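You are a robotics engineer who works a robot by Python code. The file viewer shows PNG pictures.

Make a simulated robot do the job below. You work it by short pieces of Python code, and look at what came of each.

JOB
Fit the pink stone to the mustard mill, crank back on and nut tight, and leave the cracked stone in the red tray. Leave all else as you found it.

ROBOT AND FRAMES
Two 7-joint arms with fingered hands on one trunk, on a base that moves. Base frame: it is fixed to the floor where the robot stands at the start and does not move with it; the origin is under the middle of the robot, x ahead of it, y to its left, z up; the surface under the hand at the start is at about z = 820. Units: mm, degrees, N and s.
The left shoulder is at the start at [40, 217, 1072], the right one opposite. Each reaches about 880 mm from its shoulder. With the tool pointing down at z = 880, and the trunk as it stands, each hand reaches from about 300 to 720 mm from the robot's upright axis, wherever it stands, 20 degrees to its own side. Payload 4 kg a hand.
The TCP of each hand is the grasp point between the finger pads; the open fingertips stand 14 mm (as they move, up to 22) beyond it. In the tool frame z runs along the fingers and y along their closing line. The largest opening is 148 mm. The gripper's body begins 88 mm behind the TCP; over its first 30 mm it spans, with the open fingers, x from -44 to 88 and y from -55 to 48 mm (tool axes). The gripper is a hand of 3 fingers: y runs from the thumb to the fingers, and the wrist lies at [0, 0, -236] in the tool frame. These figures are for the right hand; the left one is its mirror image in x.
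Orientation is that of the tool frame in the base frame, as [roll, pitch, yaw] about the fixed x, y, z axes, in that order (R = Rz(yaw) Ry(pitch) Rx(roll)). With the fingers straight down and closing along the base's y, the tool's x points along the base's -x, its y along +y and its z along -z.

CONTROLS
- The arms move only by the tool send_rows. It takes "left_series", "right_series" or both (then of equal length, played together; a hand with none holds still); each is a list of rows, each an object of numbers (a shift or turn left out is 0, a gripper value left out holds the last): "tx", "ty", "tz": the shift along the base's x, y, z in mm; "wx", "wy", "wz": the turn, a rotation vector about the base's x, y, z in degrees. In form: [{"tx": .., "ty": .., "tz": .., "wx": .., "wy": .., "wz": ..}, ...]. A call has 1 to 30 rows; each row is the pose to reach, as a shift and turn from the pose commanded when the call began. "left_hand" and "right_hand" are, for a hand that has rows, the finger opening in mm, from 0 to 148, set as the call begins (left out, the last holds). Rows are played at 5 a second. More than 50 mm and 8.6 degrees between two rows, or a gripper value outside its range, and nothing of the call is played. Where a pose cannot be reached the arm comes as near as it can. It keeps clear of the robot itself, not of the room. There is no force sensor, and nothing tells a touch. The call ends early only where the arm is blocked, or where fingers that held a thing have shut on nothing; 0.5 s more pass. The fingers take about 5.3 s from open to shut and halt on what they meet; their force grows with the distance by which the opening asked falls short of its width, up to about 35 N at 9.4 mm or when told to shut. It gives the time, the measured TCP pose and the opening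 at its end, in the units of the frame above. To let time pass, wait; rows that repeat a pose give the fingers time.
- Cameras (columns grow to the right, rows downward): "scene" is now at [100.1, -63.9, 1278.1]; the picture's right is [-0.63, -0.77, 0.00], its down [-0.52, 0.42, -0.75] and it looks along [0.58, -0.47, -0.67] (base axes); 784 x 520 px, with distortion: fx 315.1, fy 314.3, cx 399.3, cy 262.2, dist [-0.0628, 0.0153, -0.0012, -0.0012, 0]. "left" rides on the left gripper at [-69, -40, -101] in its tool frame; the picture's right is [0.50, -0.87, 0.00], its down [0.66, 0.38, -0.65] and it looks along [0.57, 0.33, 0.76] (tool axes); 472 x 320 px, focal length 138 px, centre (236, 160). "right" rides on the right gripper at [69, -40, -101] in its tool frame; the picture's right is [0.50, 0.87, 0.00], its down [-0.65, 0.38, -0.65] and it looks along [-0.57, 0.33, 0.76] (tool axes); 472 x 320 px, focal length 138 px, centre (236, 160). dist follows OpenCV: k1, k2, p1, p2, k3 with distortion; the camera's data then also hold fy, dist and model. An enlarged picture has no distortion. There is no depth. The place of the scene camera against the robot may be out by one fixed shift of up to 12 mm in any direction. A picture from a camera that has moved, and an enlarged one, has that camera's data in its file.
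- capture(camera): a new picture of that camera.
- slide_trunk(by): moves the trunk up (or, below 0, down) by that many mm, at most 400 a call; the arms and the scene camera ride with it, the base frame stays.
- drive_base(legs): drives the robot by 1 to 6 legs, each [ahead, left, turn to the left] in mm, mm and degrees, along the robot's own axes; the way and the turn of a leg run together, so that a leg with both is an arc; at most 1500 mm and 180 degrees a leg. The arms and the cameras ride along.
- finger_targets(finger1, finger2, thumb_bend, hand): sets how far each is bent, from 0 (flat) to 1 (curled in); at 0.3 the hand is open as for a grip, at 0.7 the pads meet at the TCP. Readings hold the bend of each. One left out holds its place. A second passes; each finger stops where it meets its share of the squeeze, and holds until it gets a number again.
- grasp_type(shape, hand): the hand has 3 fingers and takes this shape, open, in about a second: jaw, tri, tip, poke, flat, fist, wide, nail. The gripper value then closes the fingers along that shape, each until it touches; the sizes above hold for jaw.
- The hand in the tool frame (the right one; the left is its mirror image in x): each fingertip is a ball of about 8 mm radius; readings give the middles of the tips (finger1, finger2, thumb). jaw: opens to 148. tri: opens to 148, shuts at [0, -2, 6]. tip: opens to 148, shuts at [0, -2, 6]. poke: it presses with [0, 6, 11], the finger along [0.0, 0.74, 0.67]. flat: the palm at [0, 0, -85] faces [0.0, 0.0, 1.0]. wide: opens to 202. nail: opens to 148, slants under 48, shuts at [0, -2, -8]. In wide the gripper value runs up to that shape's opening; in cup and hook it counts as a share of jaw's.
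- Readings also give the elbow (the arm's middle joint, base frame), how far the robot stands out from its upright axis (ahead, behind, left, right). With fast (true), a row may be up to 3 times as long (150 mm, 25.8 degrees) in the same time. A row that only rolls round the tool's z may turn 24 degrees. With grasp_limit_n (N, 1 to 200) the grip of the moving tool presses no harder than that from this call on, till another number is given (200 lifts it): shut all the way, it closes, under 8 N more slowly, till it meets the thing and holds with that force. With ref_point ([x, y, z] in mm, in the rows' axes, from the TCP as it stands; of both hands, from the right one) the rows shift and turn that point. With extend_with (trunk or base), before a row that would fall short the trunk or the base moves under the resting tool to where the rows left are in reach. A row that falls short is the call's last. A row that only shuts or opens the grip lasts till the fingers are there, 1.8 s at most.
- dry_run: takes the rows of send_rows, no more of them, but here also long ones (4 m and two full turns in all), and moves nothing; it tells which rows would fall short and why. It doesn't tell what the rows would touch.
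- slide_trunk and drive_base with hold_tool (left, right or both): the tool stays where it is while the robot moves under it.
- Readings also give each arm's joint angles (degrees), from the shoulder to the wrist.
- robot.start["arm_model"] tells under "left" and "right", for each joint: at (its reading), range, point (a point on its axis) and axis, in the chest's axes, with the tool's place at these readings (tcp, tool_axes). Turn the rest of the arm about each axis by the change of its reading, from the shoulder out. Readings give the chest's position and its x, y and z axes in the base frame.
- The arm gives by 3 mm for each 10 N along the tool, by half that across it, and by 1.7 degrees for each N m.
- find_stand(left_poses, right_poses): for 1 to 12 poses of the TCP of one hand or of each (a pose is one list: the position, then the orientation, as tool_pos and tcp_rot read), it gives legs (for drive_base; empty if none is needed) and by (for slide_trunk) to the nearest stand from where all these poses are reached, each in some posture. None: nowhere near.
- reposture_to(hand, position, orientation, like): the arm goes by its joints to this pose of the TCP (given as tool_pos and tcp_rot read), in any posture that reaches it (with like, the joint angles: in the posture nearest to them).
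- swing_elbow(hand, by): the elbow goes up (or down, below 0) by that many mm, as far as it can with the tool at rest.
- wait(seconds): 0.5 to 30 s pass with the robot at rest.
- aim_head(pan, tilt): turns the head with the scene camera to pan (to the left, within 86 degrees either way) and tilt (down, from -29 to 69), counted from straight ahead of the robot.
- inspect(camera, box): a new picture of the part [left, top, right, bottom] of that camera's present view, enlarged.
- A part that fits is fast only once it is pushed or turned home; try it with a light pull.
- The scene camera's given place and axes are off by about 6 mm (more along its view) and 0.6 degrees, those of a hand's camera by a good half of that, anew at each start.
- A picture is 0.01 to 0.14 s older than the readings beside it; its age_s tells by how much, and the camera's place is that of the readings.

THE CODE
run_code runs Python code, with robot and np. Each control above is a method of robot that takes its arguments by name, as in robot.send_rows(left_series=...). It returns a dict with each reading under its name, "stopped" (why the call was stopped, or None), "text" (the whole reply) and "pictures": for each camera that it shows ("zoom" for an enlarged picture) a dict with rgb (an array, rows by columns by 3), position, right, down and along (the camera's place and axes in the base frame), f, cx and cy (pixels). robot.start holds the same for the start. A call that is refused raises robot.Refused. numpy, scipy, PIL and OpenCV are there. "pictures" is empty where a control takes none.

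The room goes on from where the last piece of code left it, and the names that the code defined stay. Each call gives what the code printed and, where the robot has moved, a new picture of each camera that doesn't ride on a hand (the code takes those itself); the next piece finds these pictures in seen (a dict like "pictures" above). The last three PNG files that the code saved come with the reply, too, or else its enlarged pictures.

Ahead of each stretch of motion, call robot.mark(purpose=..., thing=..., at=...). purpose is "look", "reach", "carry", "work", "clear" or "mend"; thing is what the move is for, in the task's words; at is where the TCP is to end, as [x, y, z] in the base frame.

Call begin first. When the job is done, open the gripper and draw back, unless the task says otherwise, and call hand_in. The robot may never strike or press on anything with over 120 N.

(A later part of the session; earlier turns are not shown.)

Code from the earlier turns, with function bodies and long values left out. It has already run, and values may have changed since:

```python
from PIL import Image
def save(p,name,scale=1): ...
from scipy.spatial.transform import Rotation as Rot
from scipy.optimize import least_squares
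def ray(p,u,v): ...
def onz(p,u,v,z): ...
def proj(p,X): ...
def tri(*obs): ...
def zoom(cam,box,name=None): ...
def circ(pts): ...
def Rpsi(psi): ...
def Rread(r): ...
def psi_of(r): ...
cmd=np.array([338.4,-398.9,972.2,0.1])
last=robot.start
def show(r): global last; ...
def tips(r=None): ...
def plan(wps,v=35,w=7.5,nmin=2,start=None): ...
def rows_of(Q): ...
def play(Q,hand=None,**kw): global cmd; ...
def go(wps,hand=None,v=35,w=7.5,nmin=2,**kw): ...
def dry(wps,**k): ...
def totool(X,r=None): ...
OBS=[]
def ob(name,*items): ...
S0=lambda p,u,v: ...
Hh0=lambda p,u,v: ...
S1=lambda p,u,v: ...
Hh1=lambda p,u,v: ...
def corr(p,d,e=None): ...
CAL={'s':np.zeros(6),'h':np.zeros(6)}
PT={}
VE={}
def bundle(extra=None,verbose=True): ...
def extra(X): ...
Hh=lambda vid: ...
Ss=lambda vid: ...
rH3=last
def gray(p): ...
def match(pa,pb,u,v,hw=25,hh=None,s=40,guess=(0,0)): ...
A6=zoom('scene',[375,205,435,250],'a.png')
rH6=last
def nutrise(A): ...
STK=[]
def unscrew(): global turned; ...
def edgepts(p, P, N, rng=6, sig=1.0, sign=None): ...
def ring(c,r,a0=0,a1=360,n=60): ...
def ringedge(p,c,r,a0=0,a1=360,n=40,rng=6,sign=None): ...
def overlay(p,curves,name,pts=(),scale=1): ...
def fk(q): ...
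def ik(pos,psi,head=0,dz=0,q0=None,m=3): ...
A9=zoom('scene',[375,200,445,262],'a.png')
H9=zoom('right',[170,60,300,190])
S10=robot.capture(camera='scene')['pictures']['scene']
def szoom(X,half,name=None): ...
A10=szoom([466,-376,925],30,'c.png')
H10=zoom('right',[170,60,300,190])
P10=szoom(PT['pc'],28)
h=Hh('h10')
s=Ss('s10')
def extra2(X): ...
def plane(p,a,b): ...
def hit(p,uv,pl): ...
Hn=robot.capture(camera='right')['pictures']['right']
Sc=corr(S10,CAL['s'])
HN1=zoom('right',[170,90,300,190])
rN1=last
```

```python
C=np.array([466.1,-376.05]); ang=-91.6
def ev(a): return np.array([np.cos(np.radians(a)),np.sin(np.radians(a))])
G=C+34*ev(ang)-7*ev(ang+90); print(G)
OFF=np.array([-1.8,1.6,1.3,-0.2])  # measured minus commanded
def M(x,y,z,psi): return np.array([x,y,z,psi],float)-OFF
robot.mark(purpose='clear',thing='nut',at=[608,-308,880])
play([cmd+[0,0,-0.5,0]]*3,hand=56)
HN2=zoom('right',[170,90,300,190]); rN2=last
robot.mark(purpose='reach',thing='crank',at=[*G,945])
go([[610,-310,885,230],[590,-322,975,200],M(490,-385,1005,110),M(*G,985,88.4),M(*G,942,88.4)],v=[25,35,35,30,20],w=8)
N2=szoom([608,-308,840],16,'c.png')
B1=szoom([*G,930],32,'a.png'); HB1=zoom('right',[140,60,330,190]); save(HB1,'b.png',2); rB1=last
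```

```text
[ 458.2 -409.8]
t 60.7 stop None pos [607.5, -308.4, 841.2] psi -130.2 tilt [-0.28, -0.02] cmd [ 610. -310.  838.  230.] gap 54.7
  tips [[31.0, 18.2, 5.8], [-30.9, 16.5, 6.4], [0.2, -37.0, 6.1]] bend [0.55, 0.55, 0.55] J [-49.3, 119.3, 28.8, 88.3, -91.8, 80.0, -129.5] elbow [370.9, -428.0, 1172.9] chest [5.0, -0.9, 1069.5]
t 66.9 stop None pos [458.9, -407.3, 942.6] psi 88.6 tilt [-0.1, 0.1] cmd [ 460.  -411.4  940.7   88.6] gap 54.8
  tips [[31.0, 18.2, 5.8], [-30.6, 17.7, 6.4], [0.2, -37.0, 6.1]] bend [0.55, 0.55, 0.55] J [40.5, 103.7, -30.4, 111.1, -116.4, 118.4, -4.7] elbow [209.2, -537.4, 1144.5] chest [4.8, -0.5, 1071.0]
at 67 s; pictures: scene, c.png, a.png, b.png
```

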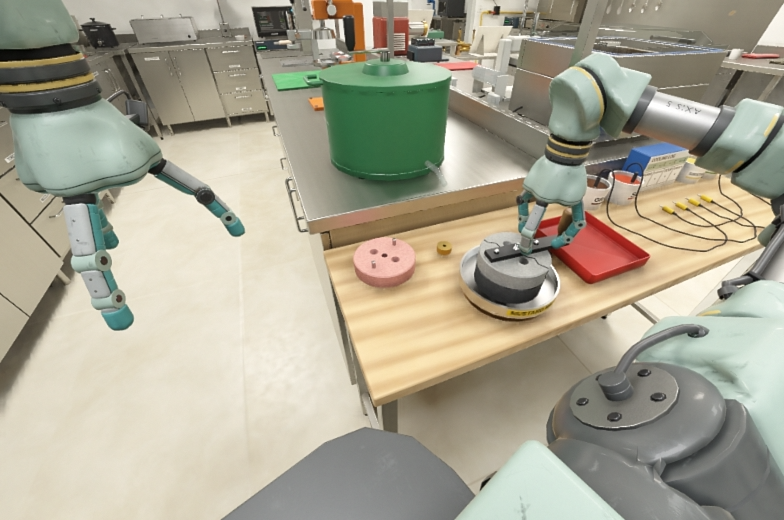

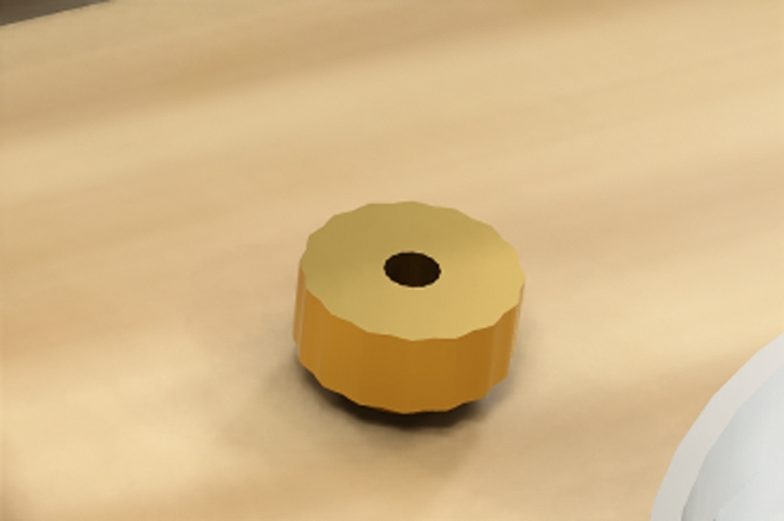

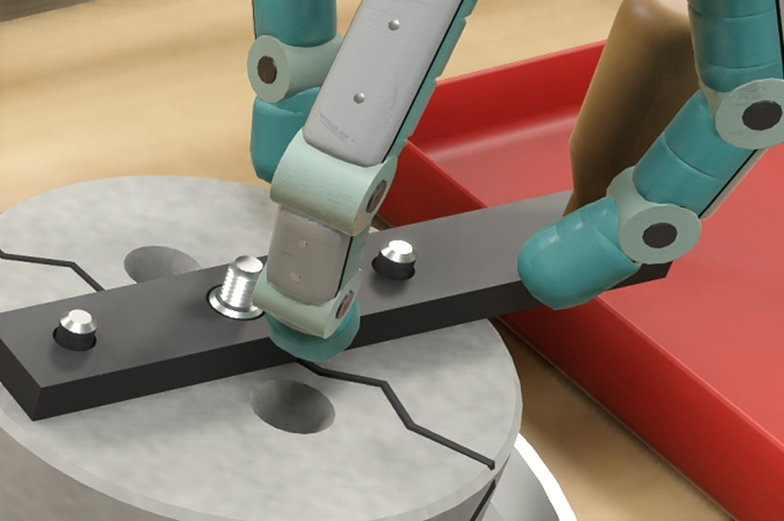

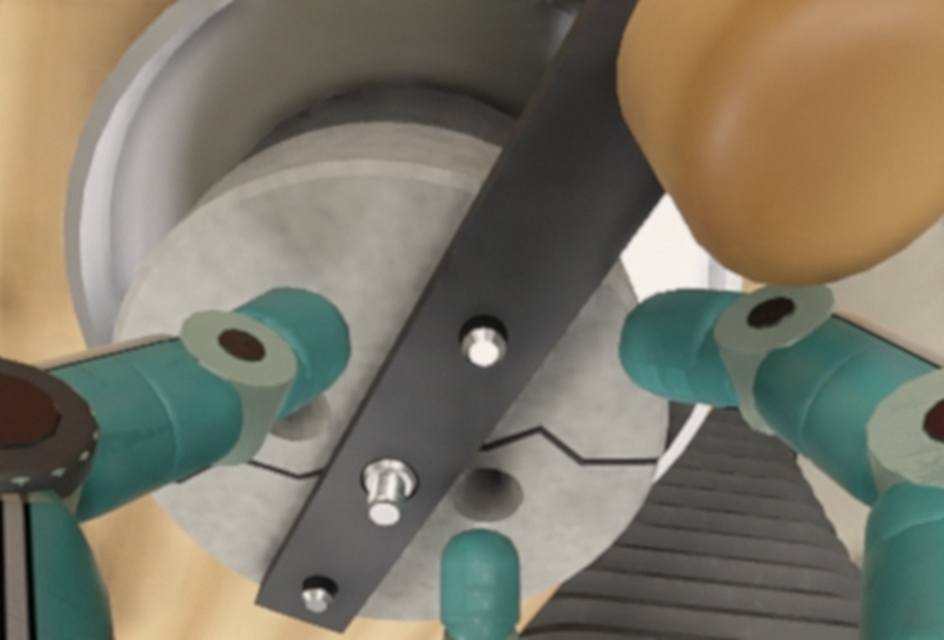

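```python
h=Hh('hb1')
for n,uv in dict(c1=(256,602),c2=(342,632),feed=(487,494),k0=(657,461),k1=(583,461),k2=(542,429),k5=(301,476),pin1=(317,604),pin2=(484,353),stud=(385,513)).items(): ob(n,h(HB1,*uv))
s=Ss('sb1')
for n,uv in dict(c2=(43,387),feed=(293,406),k0=(493,464),k1=(411,425),k2=(385,384),k5=(73,264),pin1=(80,316),pin2=(399,246),stud=(249,263)).items(): ob(n,s(B1,*uv))
ob('nutT',Hh('hn')(HN1,474,407),Ss('sb1')(N2,412,269.5))
bundle(extra2)
Bc=corr(B1,CAL['s'],VE['sb1']); Hc=corr(HB1,CAL['h'],VE['hb1']); print(VE['hb1'],VE['sb1'])
X,e=tri((Bc,561,267),(Hc,676/2,345/2)); print(X,e,totool(X),tips())
def ball(p,X,R):
    d=X-p['position']; d/=np.linalg.norm(d); a=np.cross(d,[0,0,1]); a/=np.linalg.norm(a); b=np.cross(d,a); t=np.linspace(0,2*np.pi,40)
    return X+R*(np.cos(t)[:,None]*a+np.sin(t)[:,None]*b)
overlay(Bc,[ball(Bc,t,8) for t in tips()],'a.png'); overlay(Hc,[ball(Hc,t,8) for t in tips()],'b.png',scale=2)
```

```text
cost 1243.8780994903905 n 211
{'s': [-4.37, -5.53, 11.02, -0.07, 0.8, -0.27], 'h': [0.16, 2.01, 4.22, 0.4, -0.61, -0.8]}
c1 [ 479.2 -318.1  922.1] [0.3 0.3 2.2]
c2 [ 453.7 -317.5  922. ] [0.3 0.3 2.2]
feed [ 439.1 -374.9  912. ] [0.2 0.2 2.2]
k0 [ 408.8 -404.4  912.5] [0.2 0.2 2.2]
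k1 [ 425.  -395.6  912.3] [0.2 0.2 2.2]
k2 [ 438.8 -398.8  912.3] [0.2 0.2 2.2]
k5 [ 496.1 -355.4  913.7] [0.3 0.2 2.2]
nut [ 465.4 -375.2  943.1] [0.2 0.2 2.2]
nutT [ 605.9 -310.3  837.4] [0.5 0.6 2.3]
pc [ 600.4 -169.3  851.7] [0.9 0.6 2.3]
pf1 [ 581.6 -186.4  851.8] [0.8 0.6 2.3]
pf2 [ 619.  -152.2  851.6] [1.  0.7 2.3]
pin1 [ 465.9 -333.5  928.2] [0.2 0.2 2.2]
pin2 [ 464.5 -417.6  927.7] [0.2 0.2 2.2]
ppA [ 573.1 -138.8  866.9] [1.  0.6 2.3]
ppB [ 628.2 -200.   866.9] [1.  0.6 2.3]
stud [ 465.4 -375.2  932.8] [0.2 0.2 2.2]
  big c1 s1 [-2.1 -0.2]
  big k0 h0 [-0.1  2.1]
  big k5 h1 [-4.8 -6.3]
  big k5 s1 [2.7 0.6]
  big pin1 h5 [4.3 0.2]
  big k5 h5 [-7.3 -1.1]
  big k5 h9 [-5.7 -3.7]
  big k5 h10 [-5.5 -3.6]
  big k5 s10 [2.4 1.6]
  big c1 hb1 [ 8.8 -0.9]
  big c2 hb1 [ 7.7 -1.1]
  big feed hb1 [4.7 2.2]
  big k0 hb1 [1.2 3.4]
  big k1 hb1 [0.4 2.3]
  big k2 hb1 [1.1 2.4]
  big k5 hb1 [-39.   -7.6]
  big pin1 hb1 [ 8.4 -1.5]
  big pin2 hb1 [2.5 2.2]
  big stud hb1 [ 4.9 -0.3]
  big k5 sb1 [2.4 2.3]
[ 0.9 -1.   3.2  0.  -0.1 -0. ] [ 0.  -0.  -0.4  0.   0.  -0. ]
[ 438.6 -439.1  935.3] [0.7768097575948928, 0.776809757594881] [32.3 19.5  7.3] [[ 439.9 -437.8  936.8]
 [ 441.9 -376.3  936.3]
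 [ 495.9 -408.4  936.4]]
at 67 s; pictures: a.png, b.png
```

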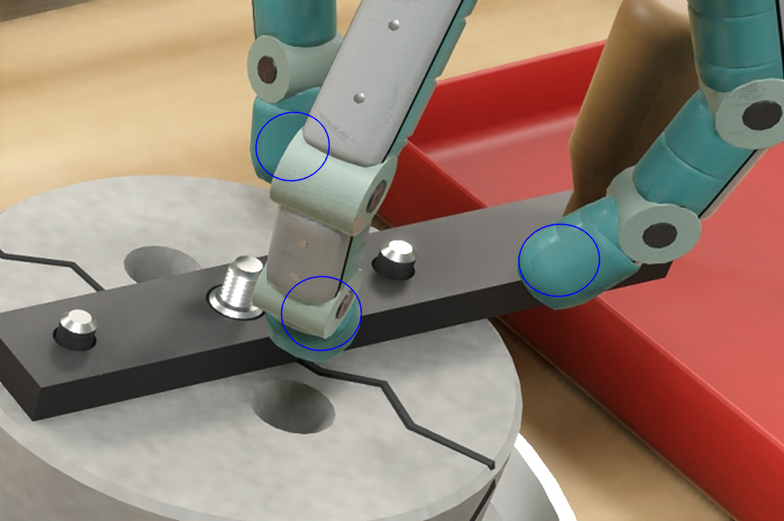

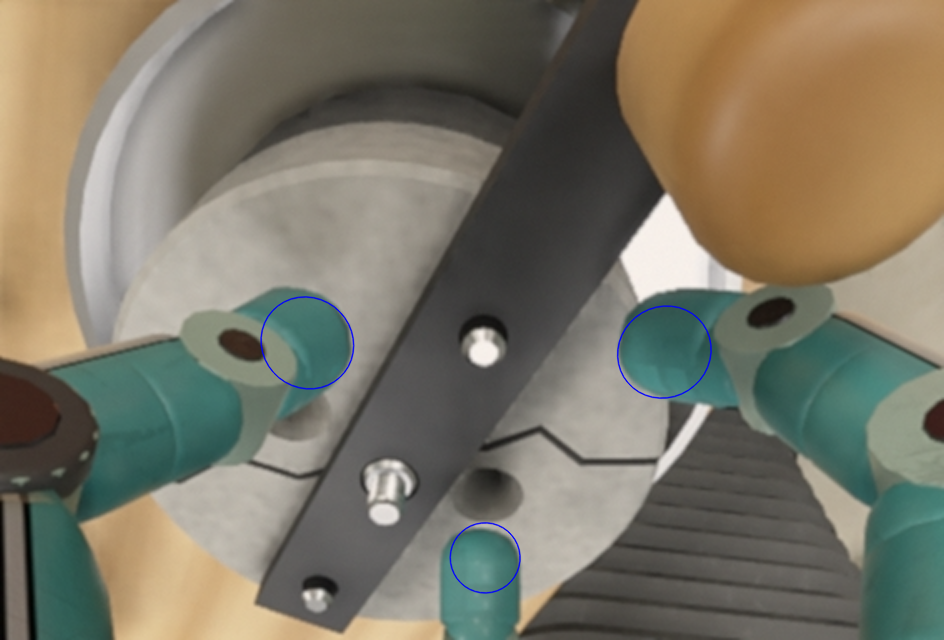

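```python
OBS[:]=[o for o in OBS if not(o[0]=='k5' and o[2]=='hb1')]
bundle(extra2)
Bc=corr(B1,CAL['s'],VE['sb1']); Hc=corr(HB1,CAL['h'],VE['hb1']); print(VE['hb1'],VE['sb1'])
F=szoom(tips()[0],12); Fc=corr(F,CAL['s'],VE['sb1'])
overlay(Fc,[ball(Fc,t,8) for t in tips()],'a.png'); overlay(Hc,[ball(Hc,t,8) for t in tips()],'b.png',scale=2)
Ac=corr(A6,CAL['s']); overlay(Ac,[ball(Ac,t,8) for t in tips(rH6)],'c.png')
print(totool(PT['nutT'],rN1), totool(PT['nut'],rH3))
```

```text
cost 54.33882842212229 n 209
{'s': [-0.3, -3.16, 9.05, 0.36, 0.36, 0.15], 'h': [-0.92, 2.67, 4.84, 0.2, -0.26, -0.09]}
c1 [ 480.4 -319.2  922.8] [0.3 0.3 2.2]
c2 [ 454.9 -318.4  922.6] [0.3 0.3 2.2]
feed [ 439.9 -375.5  912.9] [0.2 0.2 2.2]
k0 [ 409.5 -404.7  913. ] [0.2 0.2 2.2]
k1 [ 425.7 -396.   913. ] [0.2 0.2 2.2]
k2 [ 439.4 -399.2  913.2] [0.2 0.2 2.2]
k5 [ 500.3 -357.6  913. ] [0.3 0.3 2.2]
nut [ 466.  -376.1  944. ] [0.2 0.2 2.2]
nutT [ 606.1 -308.9  841.8] [0.5 0.6 2.3]
pc [ 604.5 -169.4  853.4] [0.9 0.6 2.3]
pf1 [ 585.3 -186.7  853.4] [0.8 0.6 2.3]
pf2 [ 623.5 -152.2  853.3] [1.  0.7 2.3]
pin1 [ 467.1 -334.5  928.9] [0.2 0.2 2.2]
pin2 [ 464.5 -417.9  928.8] [0.2 0.2 2.2]
ppA [ 576.5 -138.8  868.8] [1.  0.7 2.3]
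ppB [ 632.5 -200.6  868.8] [1.  0.6 2.3]
stud [ 465.9 -376.1  933.7] [0.2 0.2 2.2]
  big pin2 h4 [0.5 2.5]
[-0.1 -0.1 -0.1  0.  -0.   0. ] [ 0.1 -0.  -0.  -0.  -0.  -0. ]
[-1.  -0.6 -0.5] [-2.7  0.2 -4. ]
at 67 s; pictures: a.png, b.png, c.png
```

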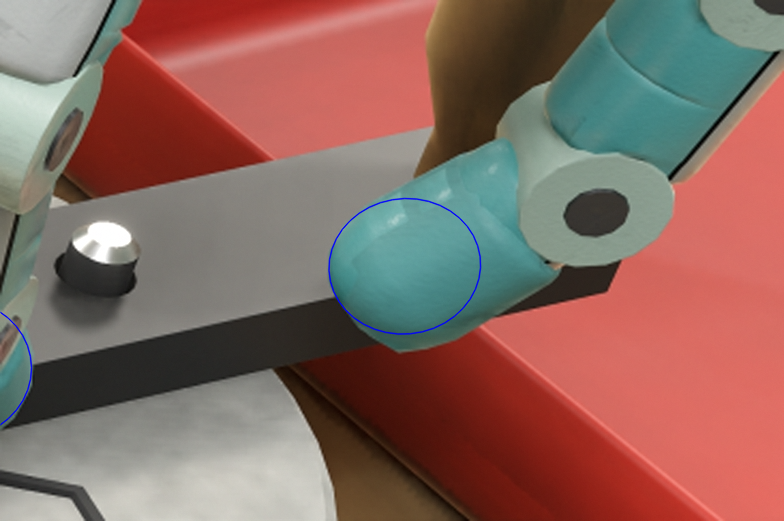

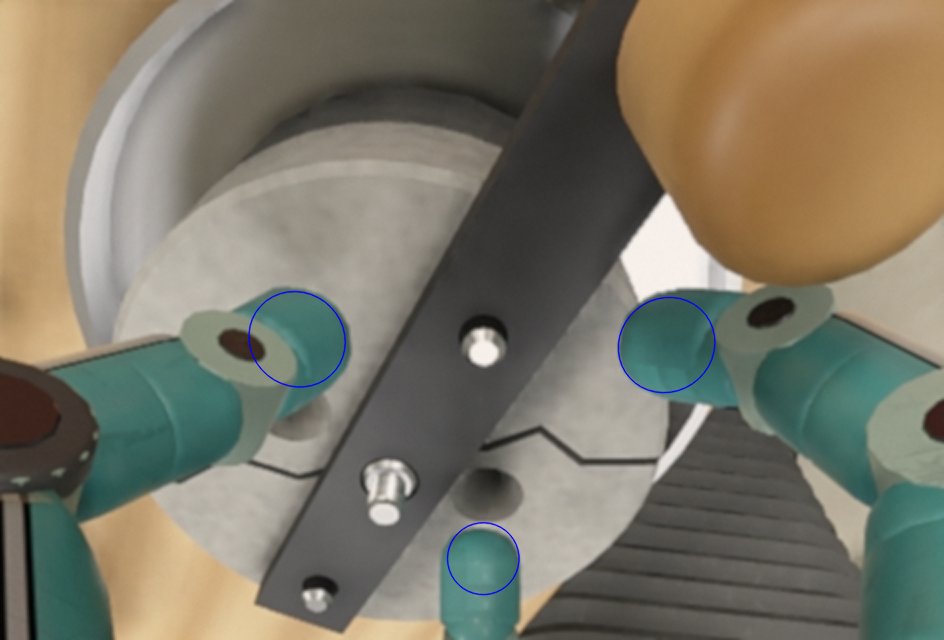

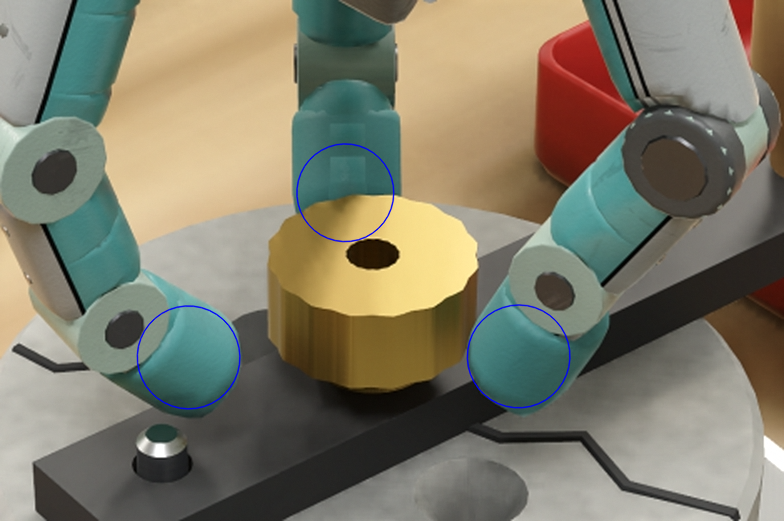

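```python
C=PT['stud'][:2].copy(); ang=-91.7
G=C+34*ev(ang)-7*ev(ang+90)
OFF=np.array([-1.3,3.2,1.6,0])
robot.mark(purpose='reach',thing='crank',at=[*G,927])
go([M(*G,927.0,88.3)],v=8)
B2=szoom([*G,925],32,'a.png'); HB2=zoom('right',[140,60,330,190]); rB2=last
play([cmd],hand=15,grasp_limit_n=28)
B3=szoom([*G,925],32,'b.png'); HB3=zoom('right',[140,60,330,190]); rB3=last
def stack(ps,name,s=2):
    im=Image.fromarray(np.vstack([p['rgb'] for p in ps])); im.resize((im.width*s,im.height*s),Image.LANCZOS).save(name)
stack([HB2,HB3],'c.png')
```

```text
t 68.2 stop None pos [456.7, -409.5, 926.8] psi 88.0 tilt [0.0, 0.1] cmd [ 459.2 -413.1  925.4   88.3] gap 54.9
  tips [[31.0, 18.2, 5.8], [-31.1, 16.4, 6.0], [0.2, -37.0, 6.1]] bend [0.55, 0.55, 0.55] J [42.4, 104.1, -35.2, 111.9, -115.1, 114.3, -2.4] elbow [205.0, -536.3, 1140.6] chest [4.6, -0.4, 1071.1]
t 69.4 stop None pos [457.5, -409.8, 927.2] psi 88.0 tilt [0.2, -0.01] cmd [ 459.2 -413.1  925.4   88.3] gap 30.0
  tips [[18.0, 12.9, 4.5], [-15.9, 11.6, 5.1], [0.5, -25.1, 7.8]] bend [0.64, 0.64, 0.62] J [42.5, 104.2, -35.2, 111.9, -115.1, 114.1, -2.3] elbow [205.0, -536.3, 1140.6] chest [4.8, -0.4, 1071.1]
at 69 s; pictures: scene, a.png, b.png, c.png
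```

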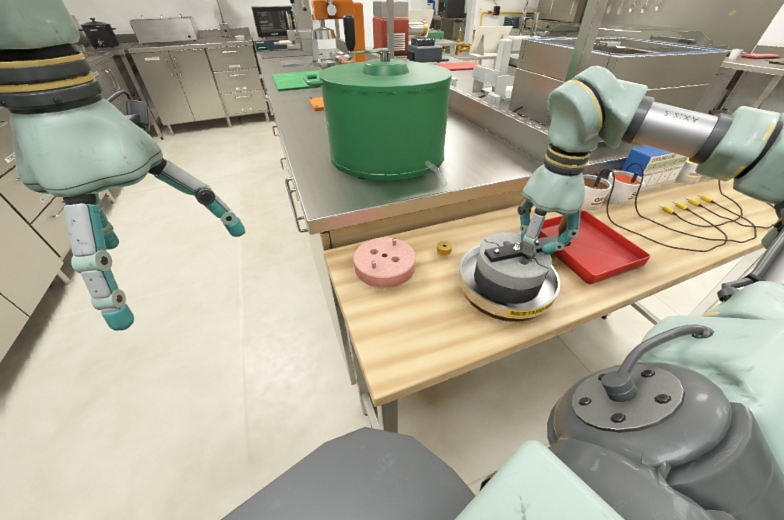

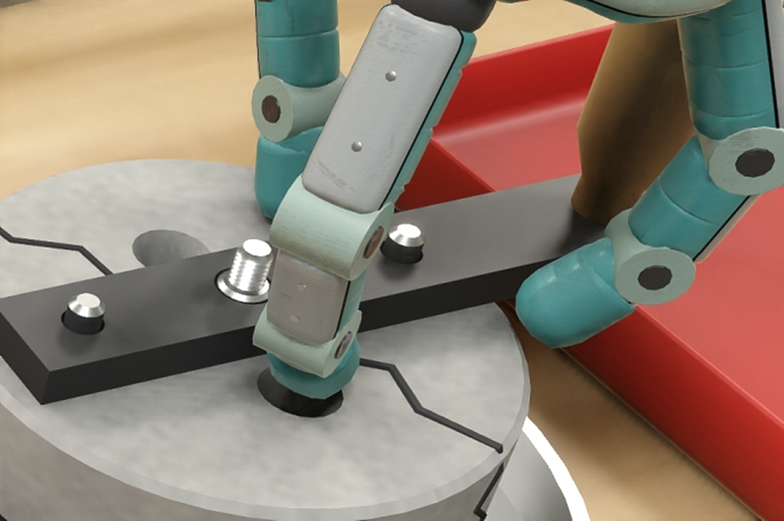

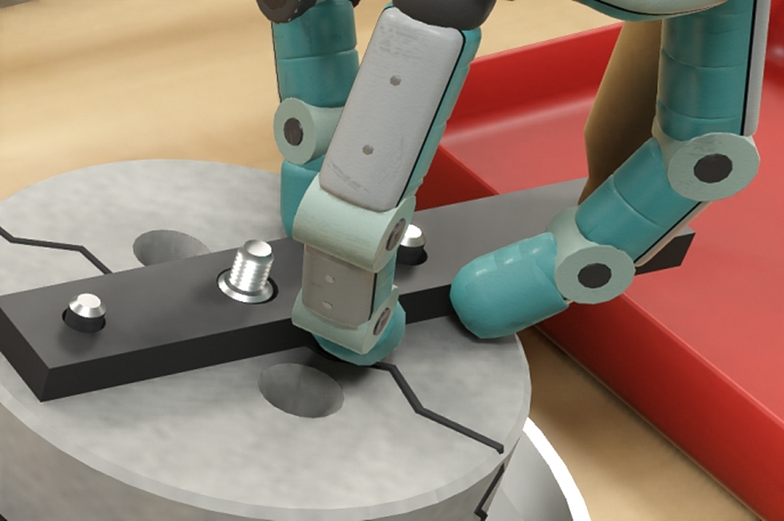

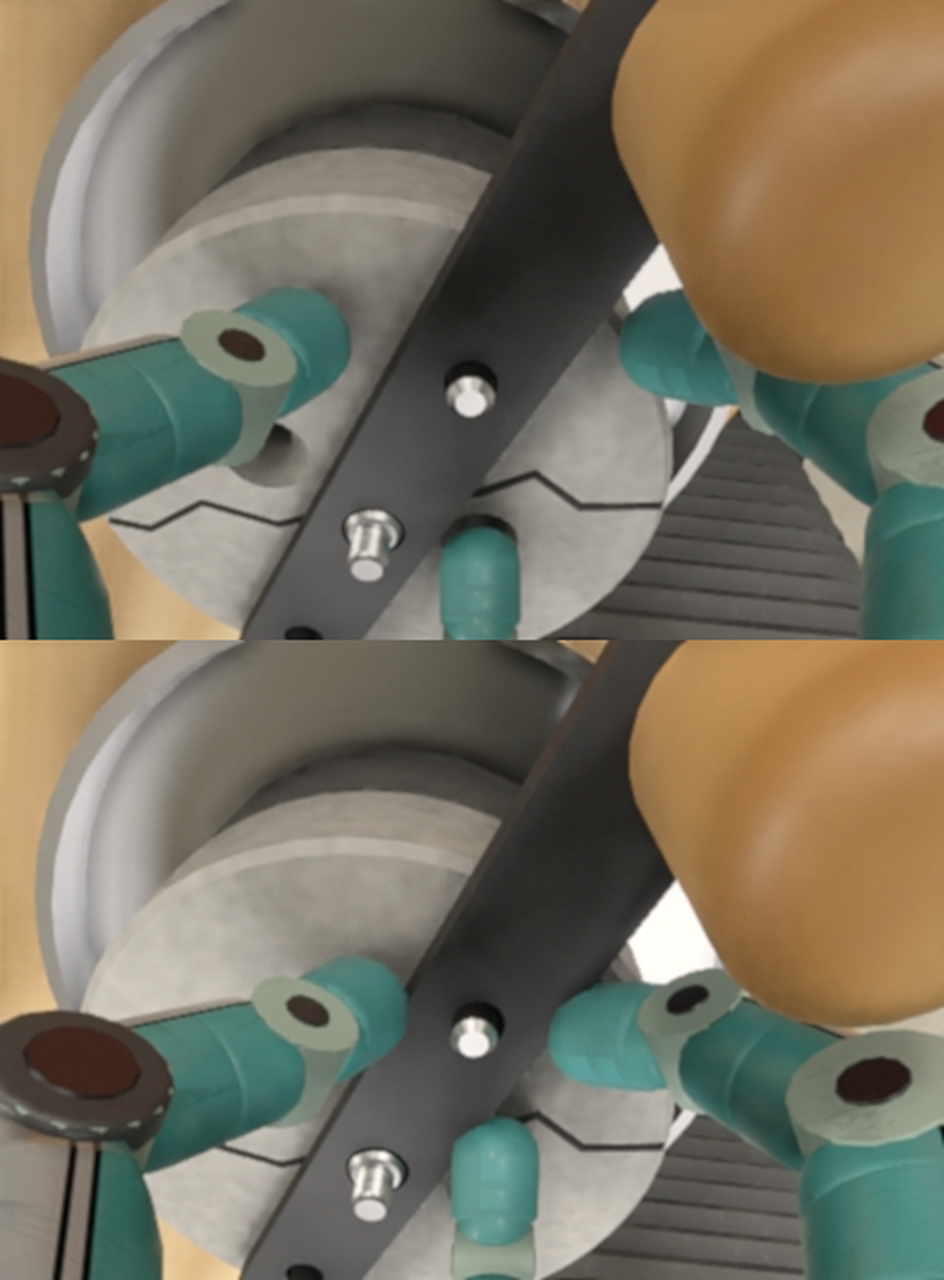

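```python
CRANK_PICK=(cmd.copy(),last)
robot.mark(purpose='carry',thing='crank',at=[447,-180,838])
go([cmd+[0,0,8,0]],v=3)
B4=szoom([*G,925],32,'a.png'); HB4=zoom('right',[140,60,330,190]); rB4=last
stack([HB3,HB4],'c.png')
```

```text
t 71.0 stop None pos [458.0, -410.9, 932.9] psi 88.1 tilt [0.01, 0.3] cmd [ 459.2 -413.1  933.4   88.3] gap 27.5
  tips [[7.5, 11.2, 1.4], [-6.5, 11.6, 1.4], [0.0, -23.4, 6.3]] bend [0.7, 0.7, 0.62] J [42.9, 103.8, -34.0, 111.4, -116.1, 116.9, -3.9] elbow [206.9, -535.2, 1138.8] chest [5.1, -1.1, 1072.2]
at 71 s; pictures: scene, a.png, c.png
```

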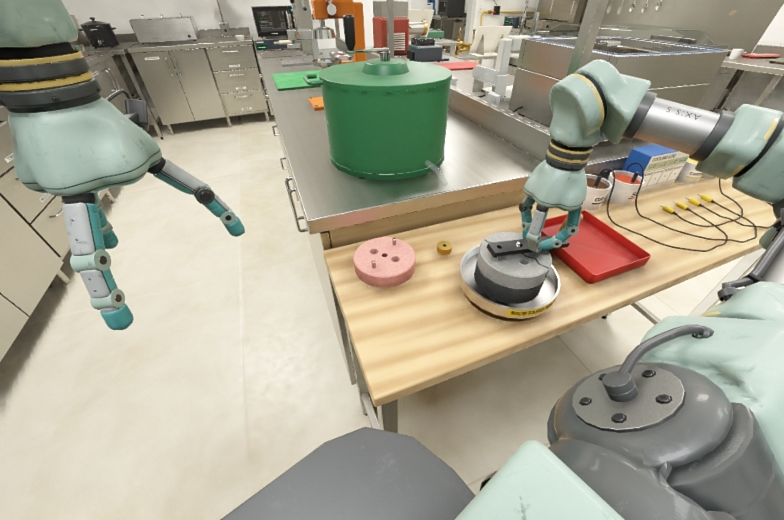

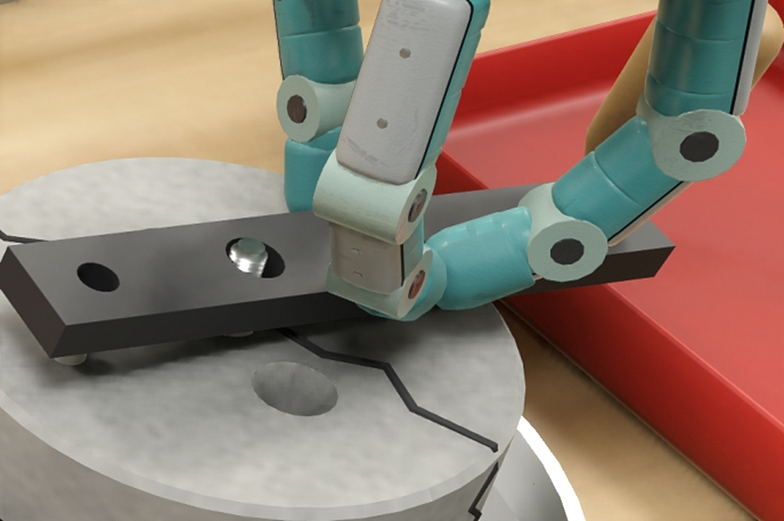

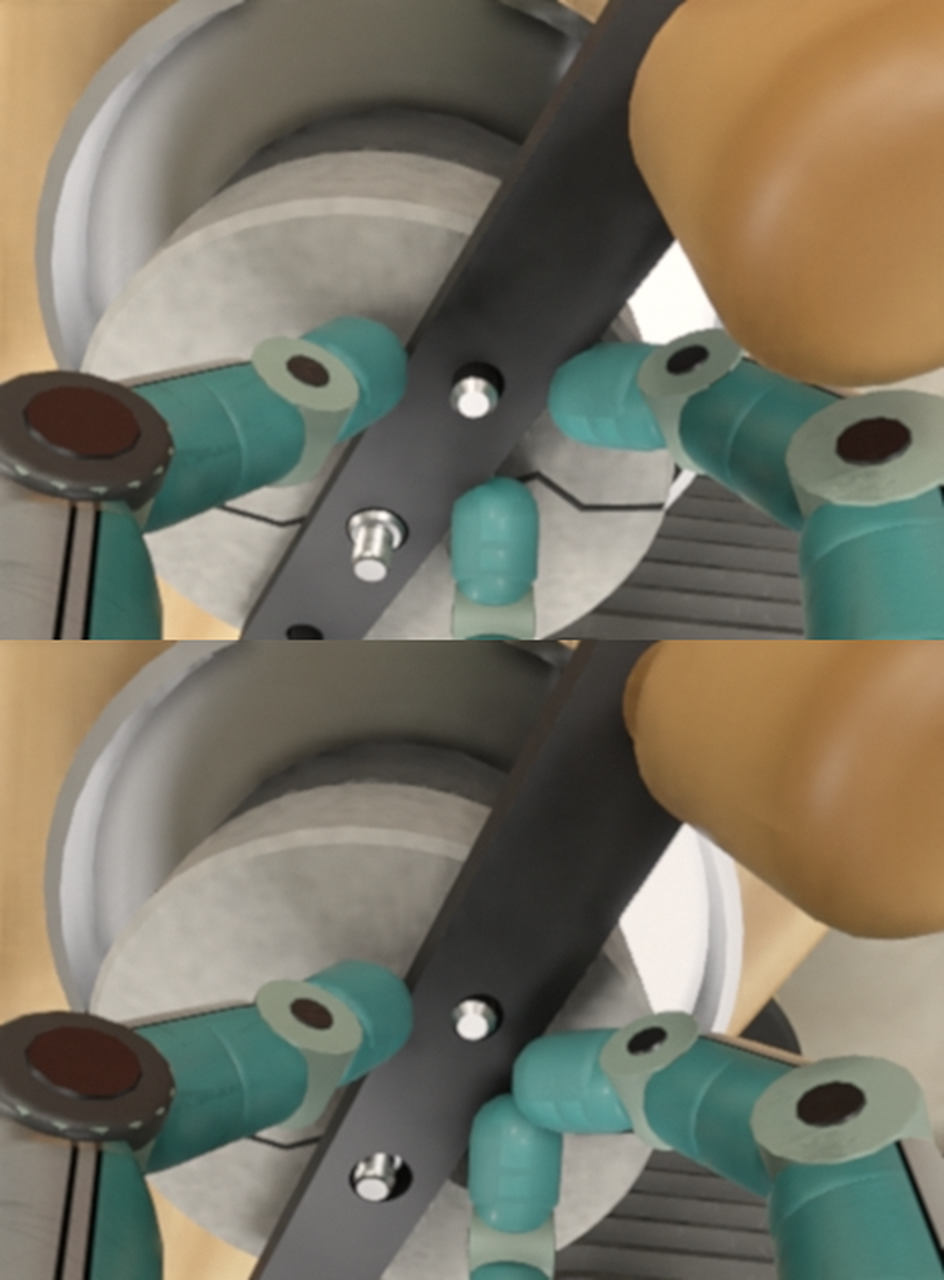

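```python
def crank_pose(x):  # x,y,z of centre hole (top face), heading, pitch, roll
    return np.array(x[:3]),Rot.from_euler('ZYX',x[3:6],degrees=True)
CK=dict(h0=[0,0,0],h1=[-41.8,0,0],h2=[41.8,0,0],c1=[-57.3,12.8,0],c2=[-57.3,-12.8,0],c2b=[-57.3,-12.8,-9.8],c1b=[-57.3,12.8,-9.8],e2=[113,-12.8,0],e1=[113,12.8,0],e2b=[113,-12.8,-9.8],knob=[100,0,61])
def ck(x,L): p,R=crank_pose(x); return p+R.apply(np.array(L,float))
def crank_curves(x):
    cs=[ck(x,[CK[k] for k in ('c1','c2','e2','e1','c1')]),ck(x,[CK[k] for k in ('c1','c1b','c2b','e2b','e2')]),ck(x,[CK['c2'],CK['c2b']])]
    for k,r_ in (('h0',6.6),('h1',4.6),('h2',4.6)): cs.append(ck(x,ring(CK[k],r_)))
    return cs
def fit_crank(obs,x0):
    def f(x): return np.concatenate([(proj(p,ck(x,CK[k]))[0]-uv)/(1.5 if p['f']>1000 else .7) for p,k,uv in obs])
    s=least_squares(f,x0); print('res',s.fun.round(1),'sd',np.sqrt(np.diag(np.linalg.inv(s.jac.T@s.jac))).round(2).tolist()); return s.x
hh=lambda u,v:np.array([u/2-.25,v/2-.25])
A9c=corr(A9,CAL['s'],VE['s9']); print('far corner',onz(A9c,732,163,922.7),'knob base',onz(A9c,653,160,922.7))
e=onz(A9c,732,163,922.7)[:2]-C; print(e@ev(ang),e@ev(ang+90))
Bc=corr(B4,CAL['s']); Hc=corr(HB4,CAL['h'])
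x=fit_crank([(Bc,'h1',(98,276)),(Bc,'h0',(256,257)),(Bc,'c1',(9,247)),(Bc,'c2',(67,325)),(Bc,'e2',(676,246)),(Hc,'h0',hh(380,538)),(Hc,'h2',hh(477,377))],[*C,930,ang,0,0])
print(x,'under h1',ck(x,[-41.8,0,-10]),PT['pin1'],'under h0',ck(x,[0,0,-10]),'h2',ck(x,[41.8,0,-10]))
overlay(Bc,crank_curves(x),'a.png'); overlay(Hc,crank_curves(x),'b.png',scale=2)
```

```text
far corner [ 449.5 -487.   922.7] knob base [ 462.4 -473.2  922.7]
111.28270268817495 -13.111696375179752
res [-1.1  0.2 -2.5 -0.3 -0.9 -1.5 -0.3 -0.6 -1.6 -1.8  3.7 -0.1  2.5 -1.2] sd [0.16, 0.16, 0.17, 0.16, 0.18, 1.24]
[ 465.2 -376.8  930.8  -90.7    6.8    5.9] under h1 [ 466.8 -334.1  925.9] [ 467.1 -334.5  928.9] under h0 [ 466.3 -375.6  920.9] h2 [ 465.7 -417.1  915.9]
at 71 s; pictures: a.png, b.png
```

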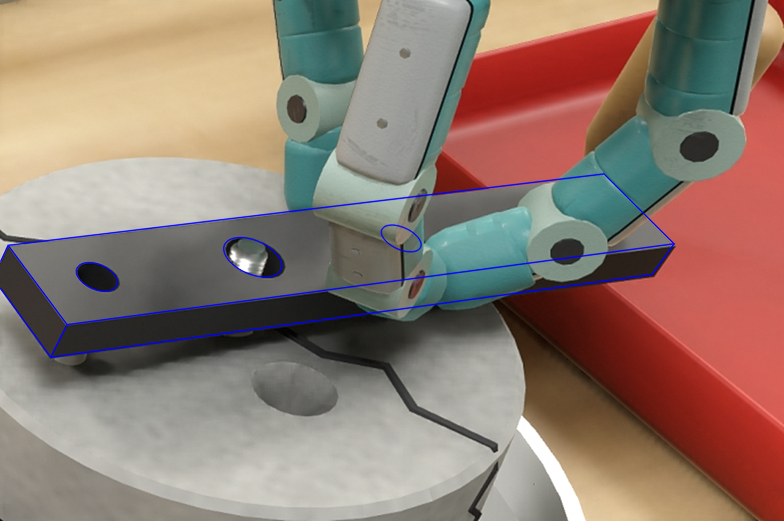

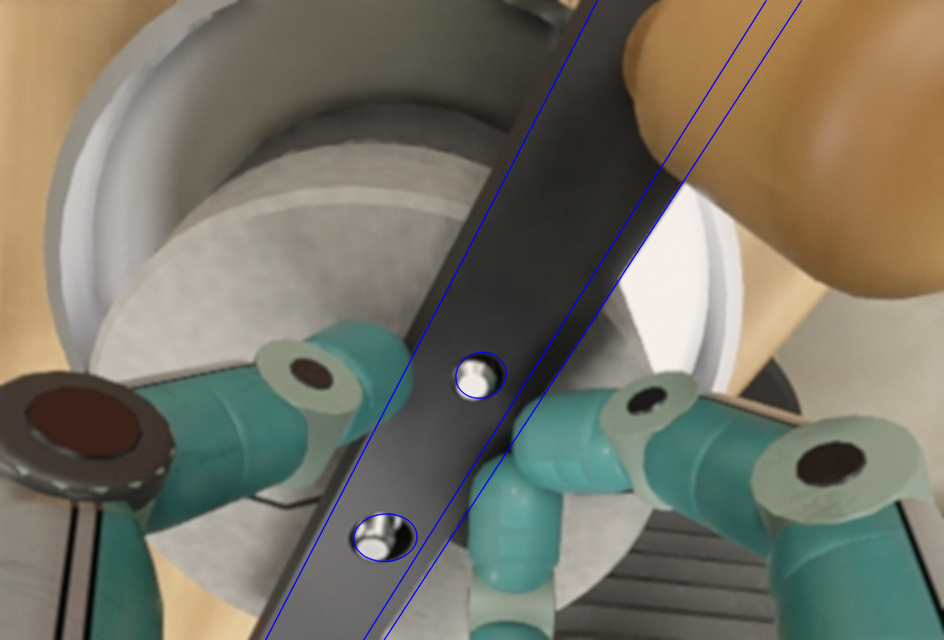

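```python
for k in ('e1','e2','e2b'): CK[k][0]=111.5
CK['knob'][0]=97.2
robot.mark(purpose='mend',thing='crank',at=[462,-418,927])
go([CRANK_PICK[0]+[0,0,-0.3,0]],v=4)
play([cmd],hand=74,grasp_limit_n=16)
G=C+42*ev(ang)-3*ev(ang+90); print(G)
OFF=np.array([-1.7,3.2,1.5,-0.2])
go([M(*G,927.3,88.3)],v=5)
B5=szoom([*G,935],36,'a.png'); HB5=zoom('right',[140,60,330,190]); rB5=last; save(HB5,'b.png',2)
```

```text
t 72.6 stop None pos [459.4, -410.5, 928.4] psi 88.0 tilt [0.11, 0.2] cmd [ 459.2 -413.1  925.1   88.3] gap 27.9
  tips [[5.9, 12.6, 1.1], [-4.8, 12.2, 0.7], [0.5, -22.8, 5.7]] bend [0.7, 0.71, 0.61] J [43.1, 103.7, -35.0, 111.5, -116.1, 115.7, -3.2] elbow [205.8, -536.2, 1139.8] chest [4.6, -0.7, 1072.2]
t 74.2 stop None pos [457.4, -409.5, 926.7] psi 88.0 tilt [0.11, 0.2] cmd [ 459.2 -413.1  925.1   88.3] gap 74.4
  tips [[37.9, 21.6, 5.8], [-37.4, 21.9, 5.9], [0.7, -44.8, 5.6]] bend [0.51, 0.5, 0.49] J [43.3, 103.7, -35.4, 111.8, -115.9, 115.3, -2.9] elbow [205.8, -536.2, 1139.8] chest [4.4, -1.8, 1070.2]
[ 461.7 -418. ]
t 75.4 stop None pos [461.6, -419.3, 928.3] psi 88.0 tilt [0.01, 0.2] cmd [ 463.4 -421.2  925.8   88.5] gap 74.4
  tips [[37.9, 21.6, 5.8], [-38.4, 22.0, 5.7], [0.7, -44.8, 5.6]] bend [0.5, 0.5, 0.49] J [42.6, 103.9, -35.3, 109.8, -115.9, 115.3, -4.9] elbow [205.0, -540.1, 1141.4] chest [4.5, -1.8, 1070.2]
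at 75 s; pictures: scene, a.png, b.png
```

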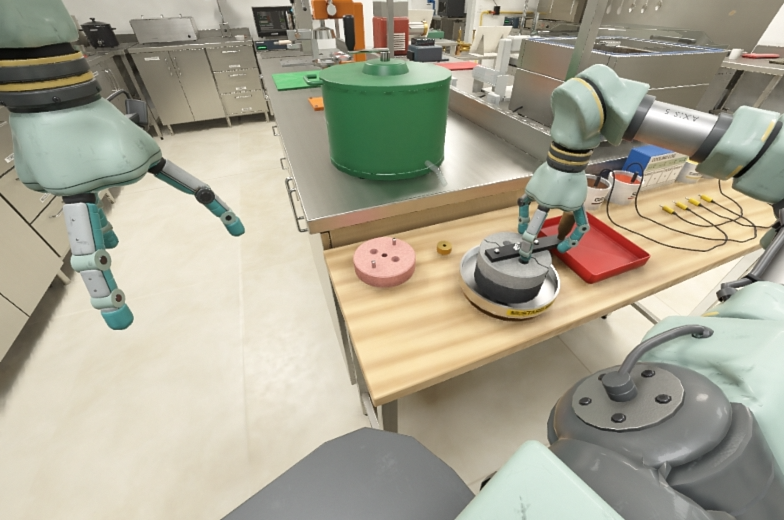

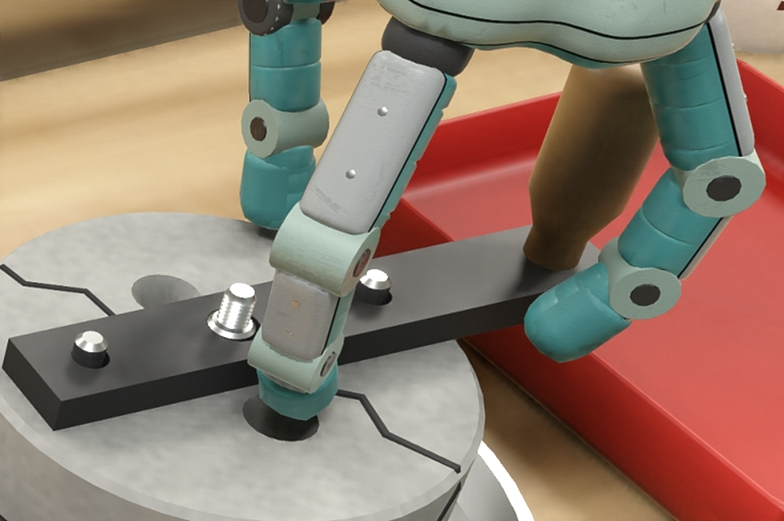

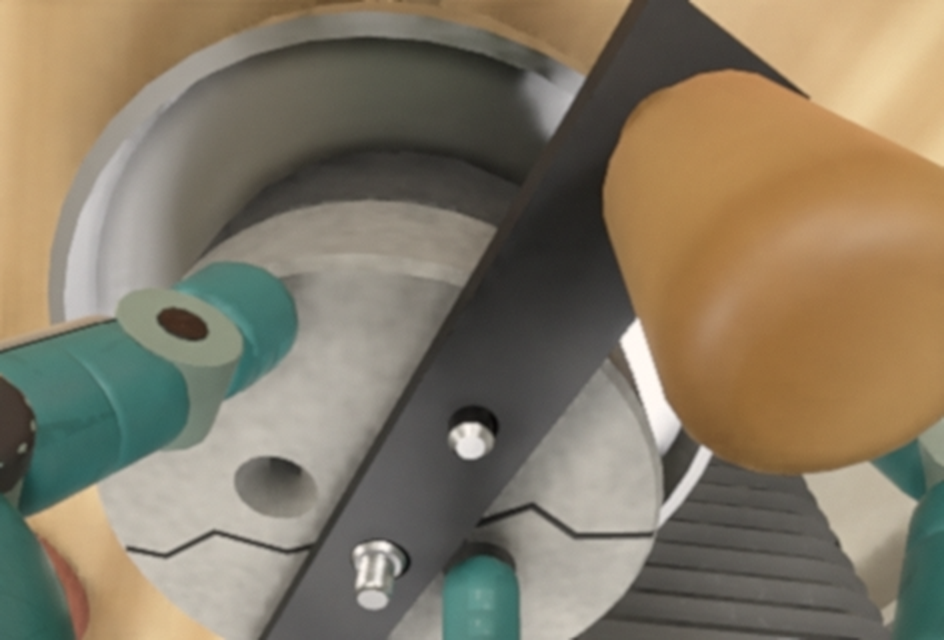

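```python
r=robot.finger_targets(finger1=0.585,finger2=0.585,thumb_bend=0.68,hand='right'); show(r)
B6=szoom([*G,935],36,'a.png'); HB6=zoom('right',[140,60,330,190]); rB6=last; save(HB6,'b.png',2)
rr=robot.capture(camera='right'); print(rr.keys(), rr['text'])
```

```text
t 76.8 stop None pos [460.0, -418.8, 931.0] psi 87.9 tilt [0.4, 0.09] cmd [ 463.4 -421.2  925.8   88.5] gap 33.8
  tips [[23.7, 13.9, 6.3], [-23.2, 14.7, 5.7], [-0.4, -27.9, 10.7]] bend [0.59, 0.6, 0.64] J [42.8, 104.1, -35.0, 109.8, -115.9, 115.3, -5.0] elbow [204.4, -538.3, 1142.9] chest [2.8, -0.3, 1070.6]
dict_keys(['stopped', 'text', 'taken', 'pictures']) taken
at 77 s; pictures: scene, a.png, b.png
```

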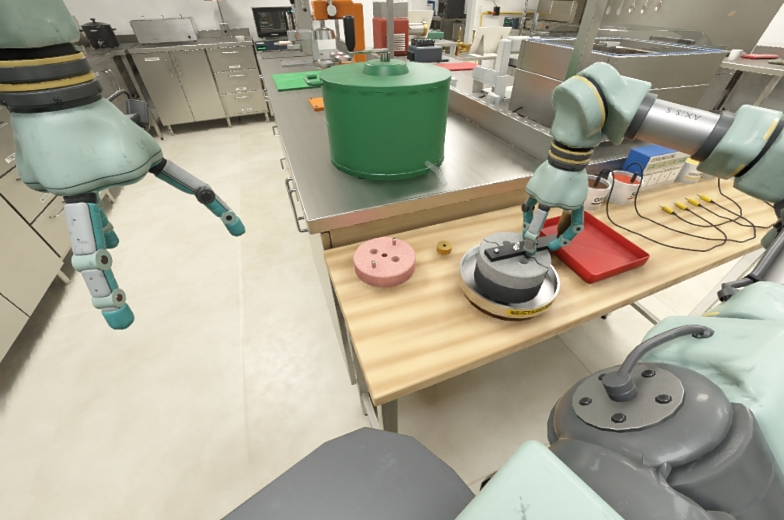

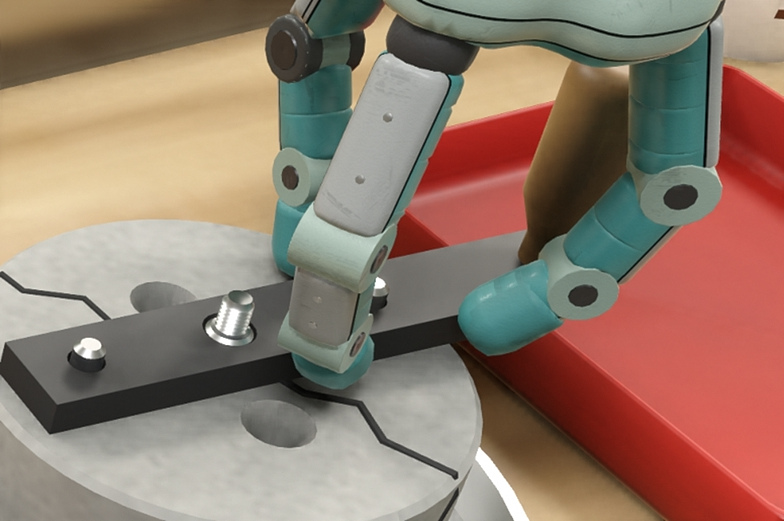

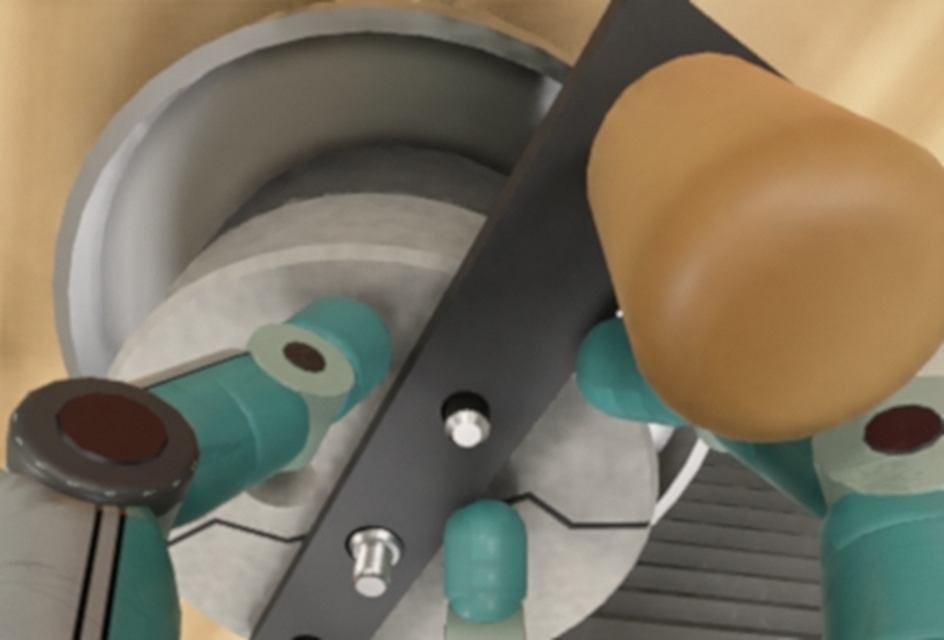

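```python
r=robot.finger_targets(finger1=0.545,finger2=0.545,thumb_bend=0.59,hand='right'); show(r); print(tips())
B7=szoom([*G,935],36,'a.png'); HB7=zoom('right',[140,60,330,190]); rB7=last; save(HB7,'b.png',2)
```

```text
t 78.2 stop None pos [464.0, -418.6, 931.6] psi 88.1 tilt [0.8, 0.07] cmd [ 463.4 -421.2  925.8   88.5] gap 50.6
  tips [[31.6, 18.1, 7.3], [-32.5, 18.8, 6.8], [0.3, -38.8, 12.6]] bend [0.54, 0.54, 0.61] J [43.1, 104.1, -35.2, 109.8, -115.9, 114.8, -4.8] elbow [204.4, -538.3, 1142.9] chest [3.7, -0.2, 1071.5]
[[ 445.  -449.6  924. ]
 [ 446.4 -385.5  924.6]
 [ 502.9 -420.2  919.5]]
at 78 s; pictures: scene, a.png, b.png
```

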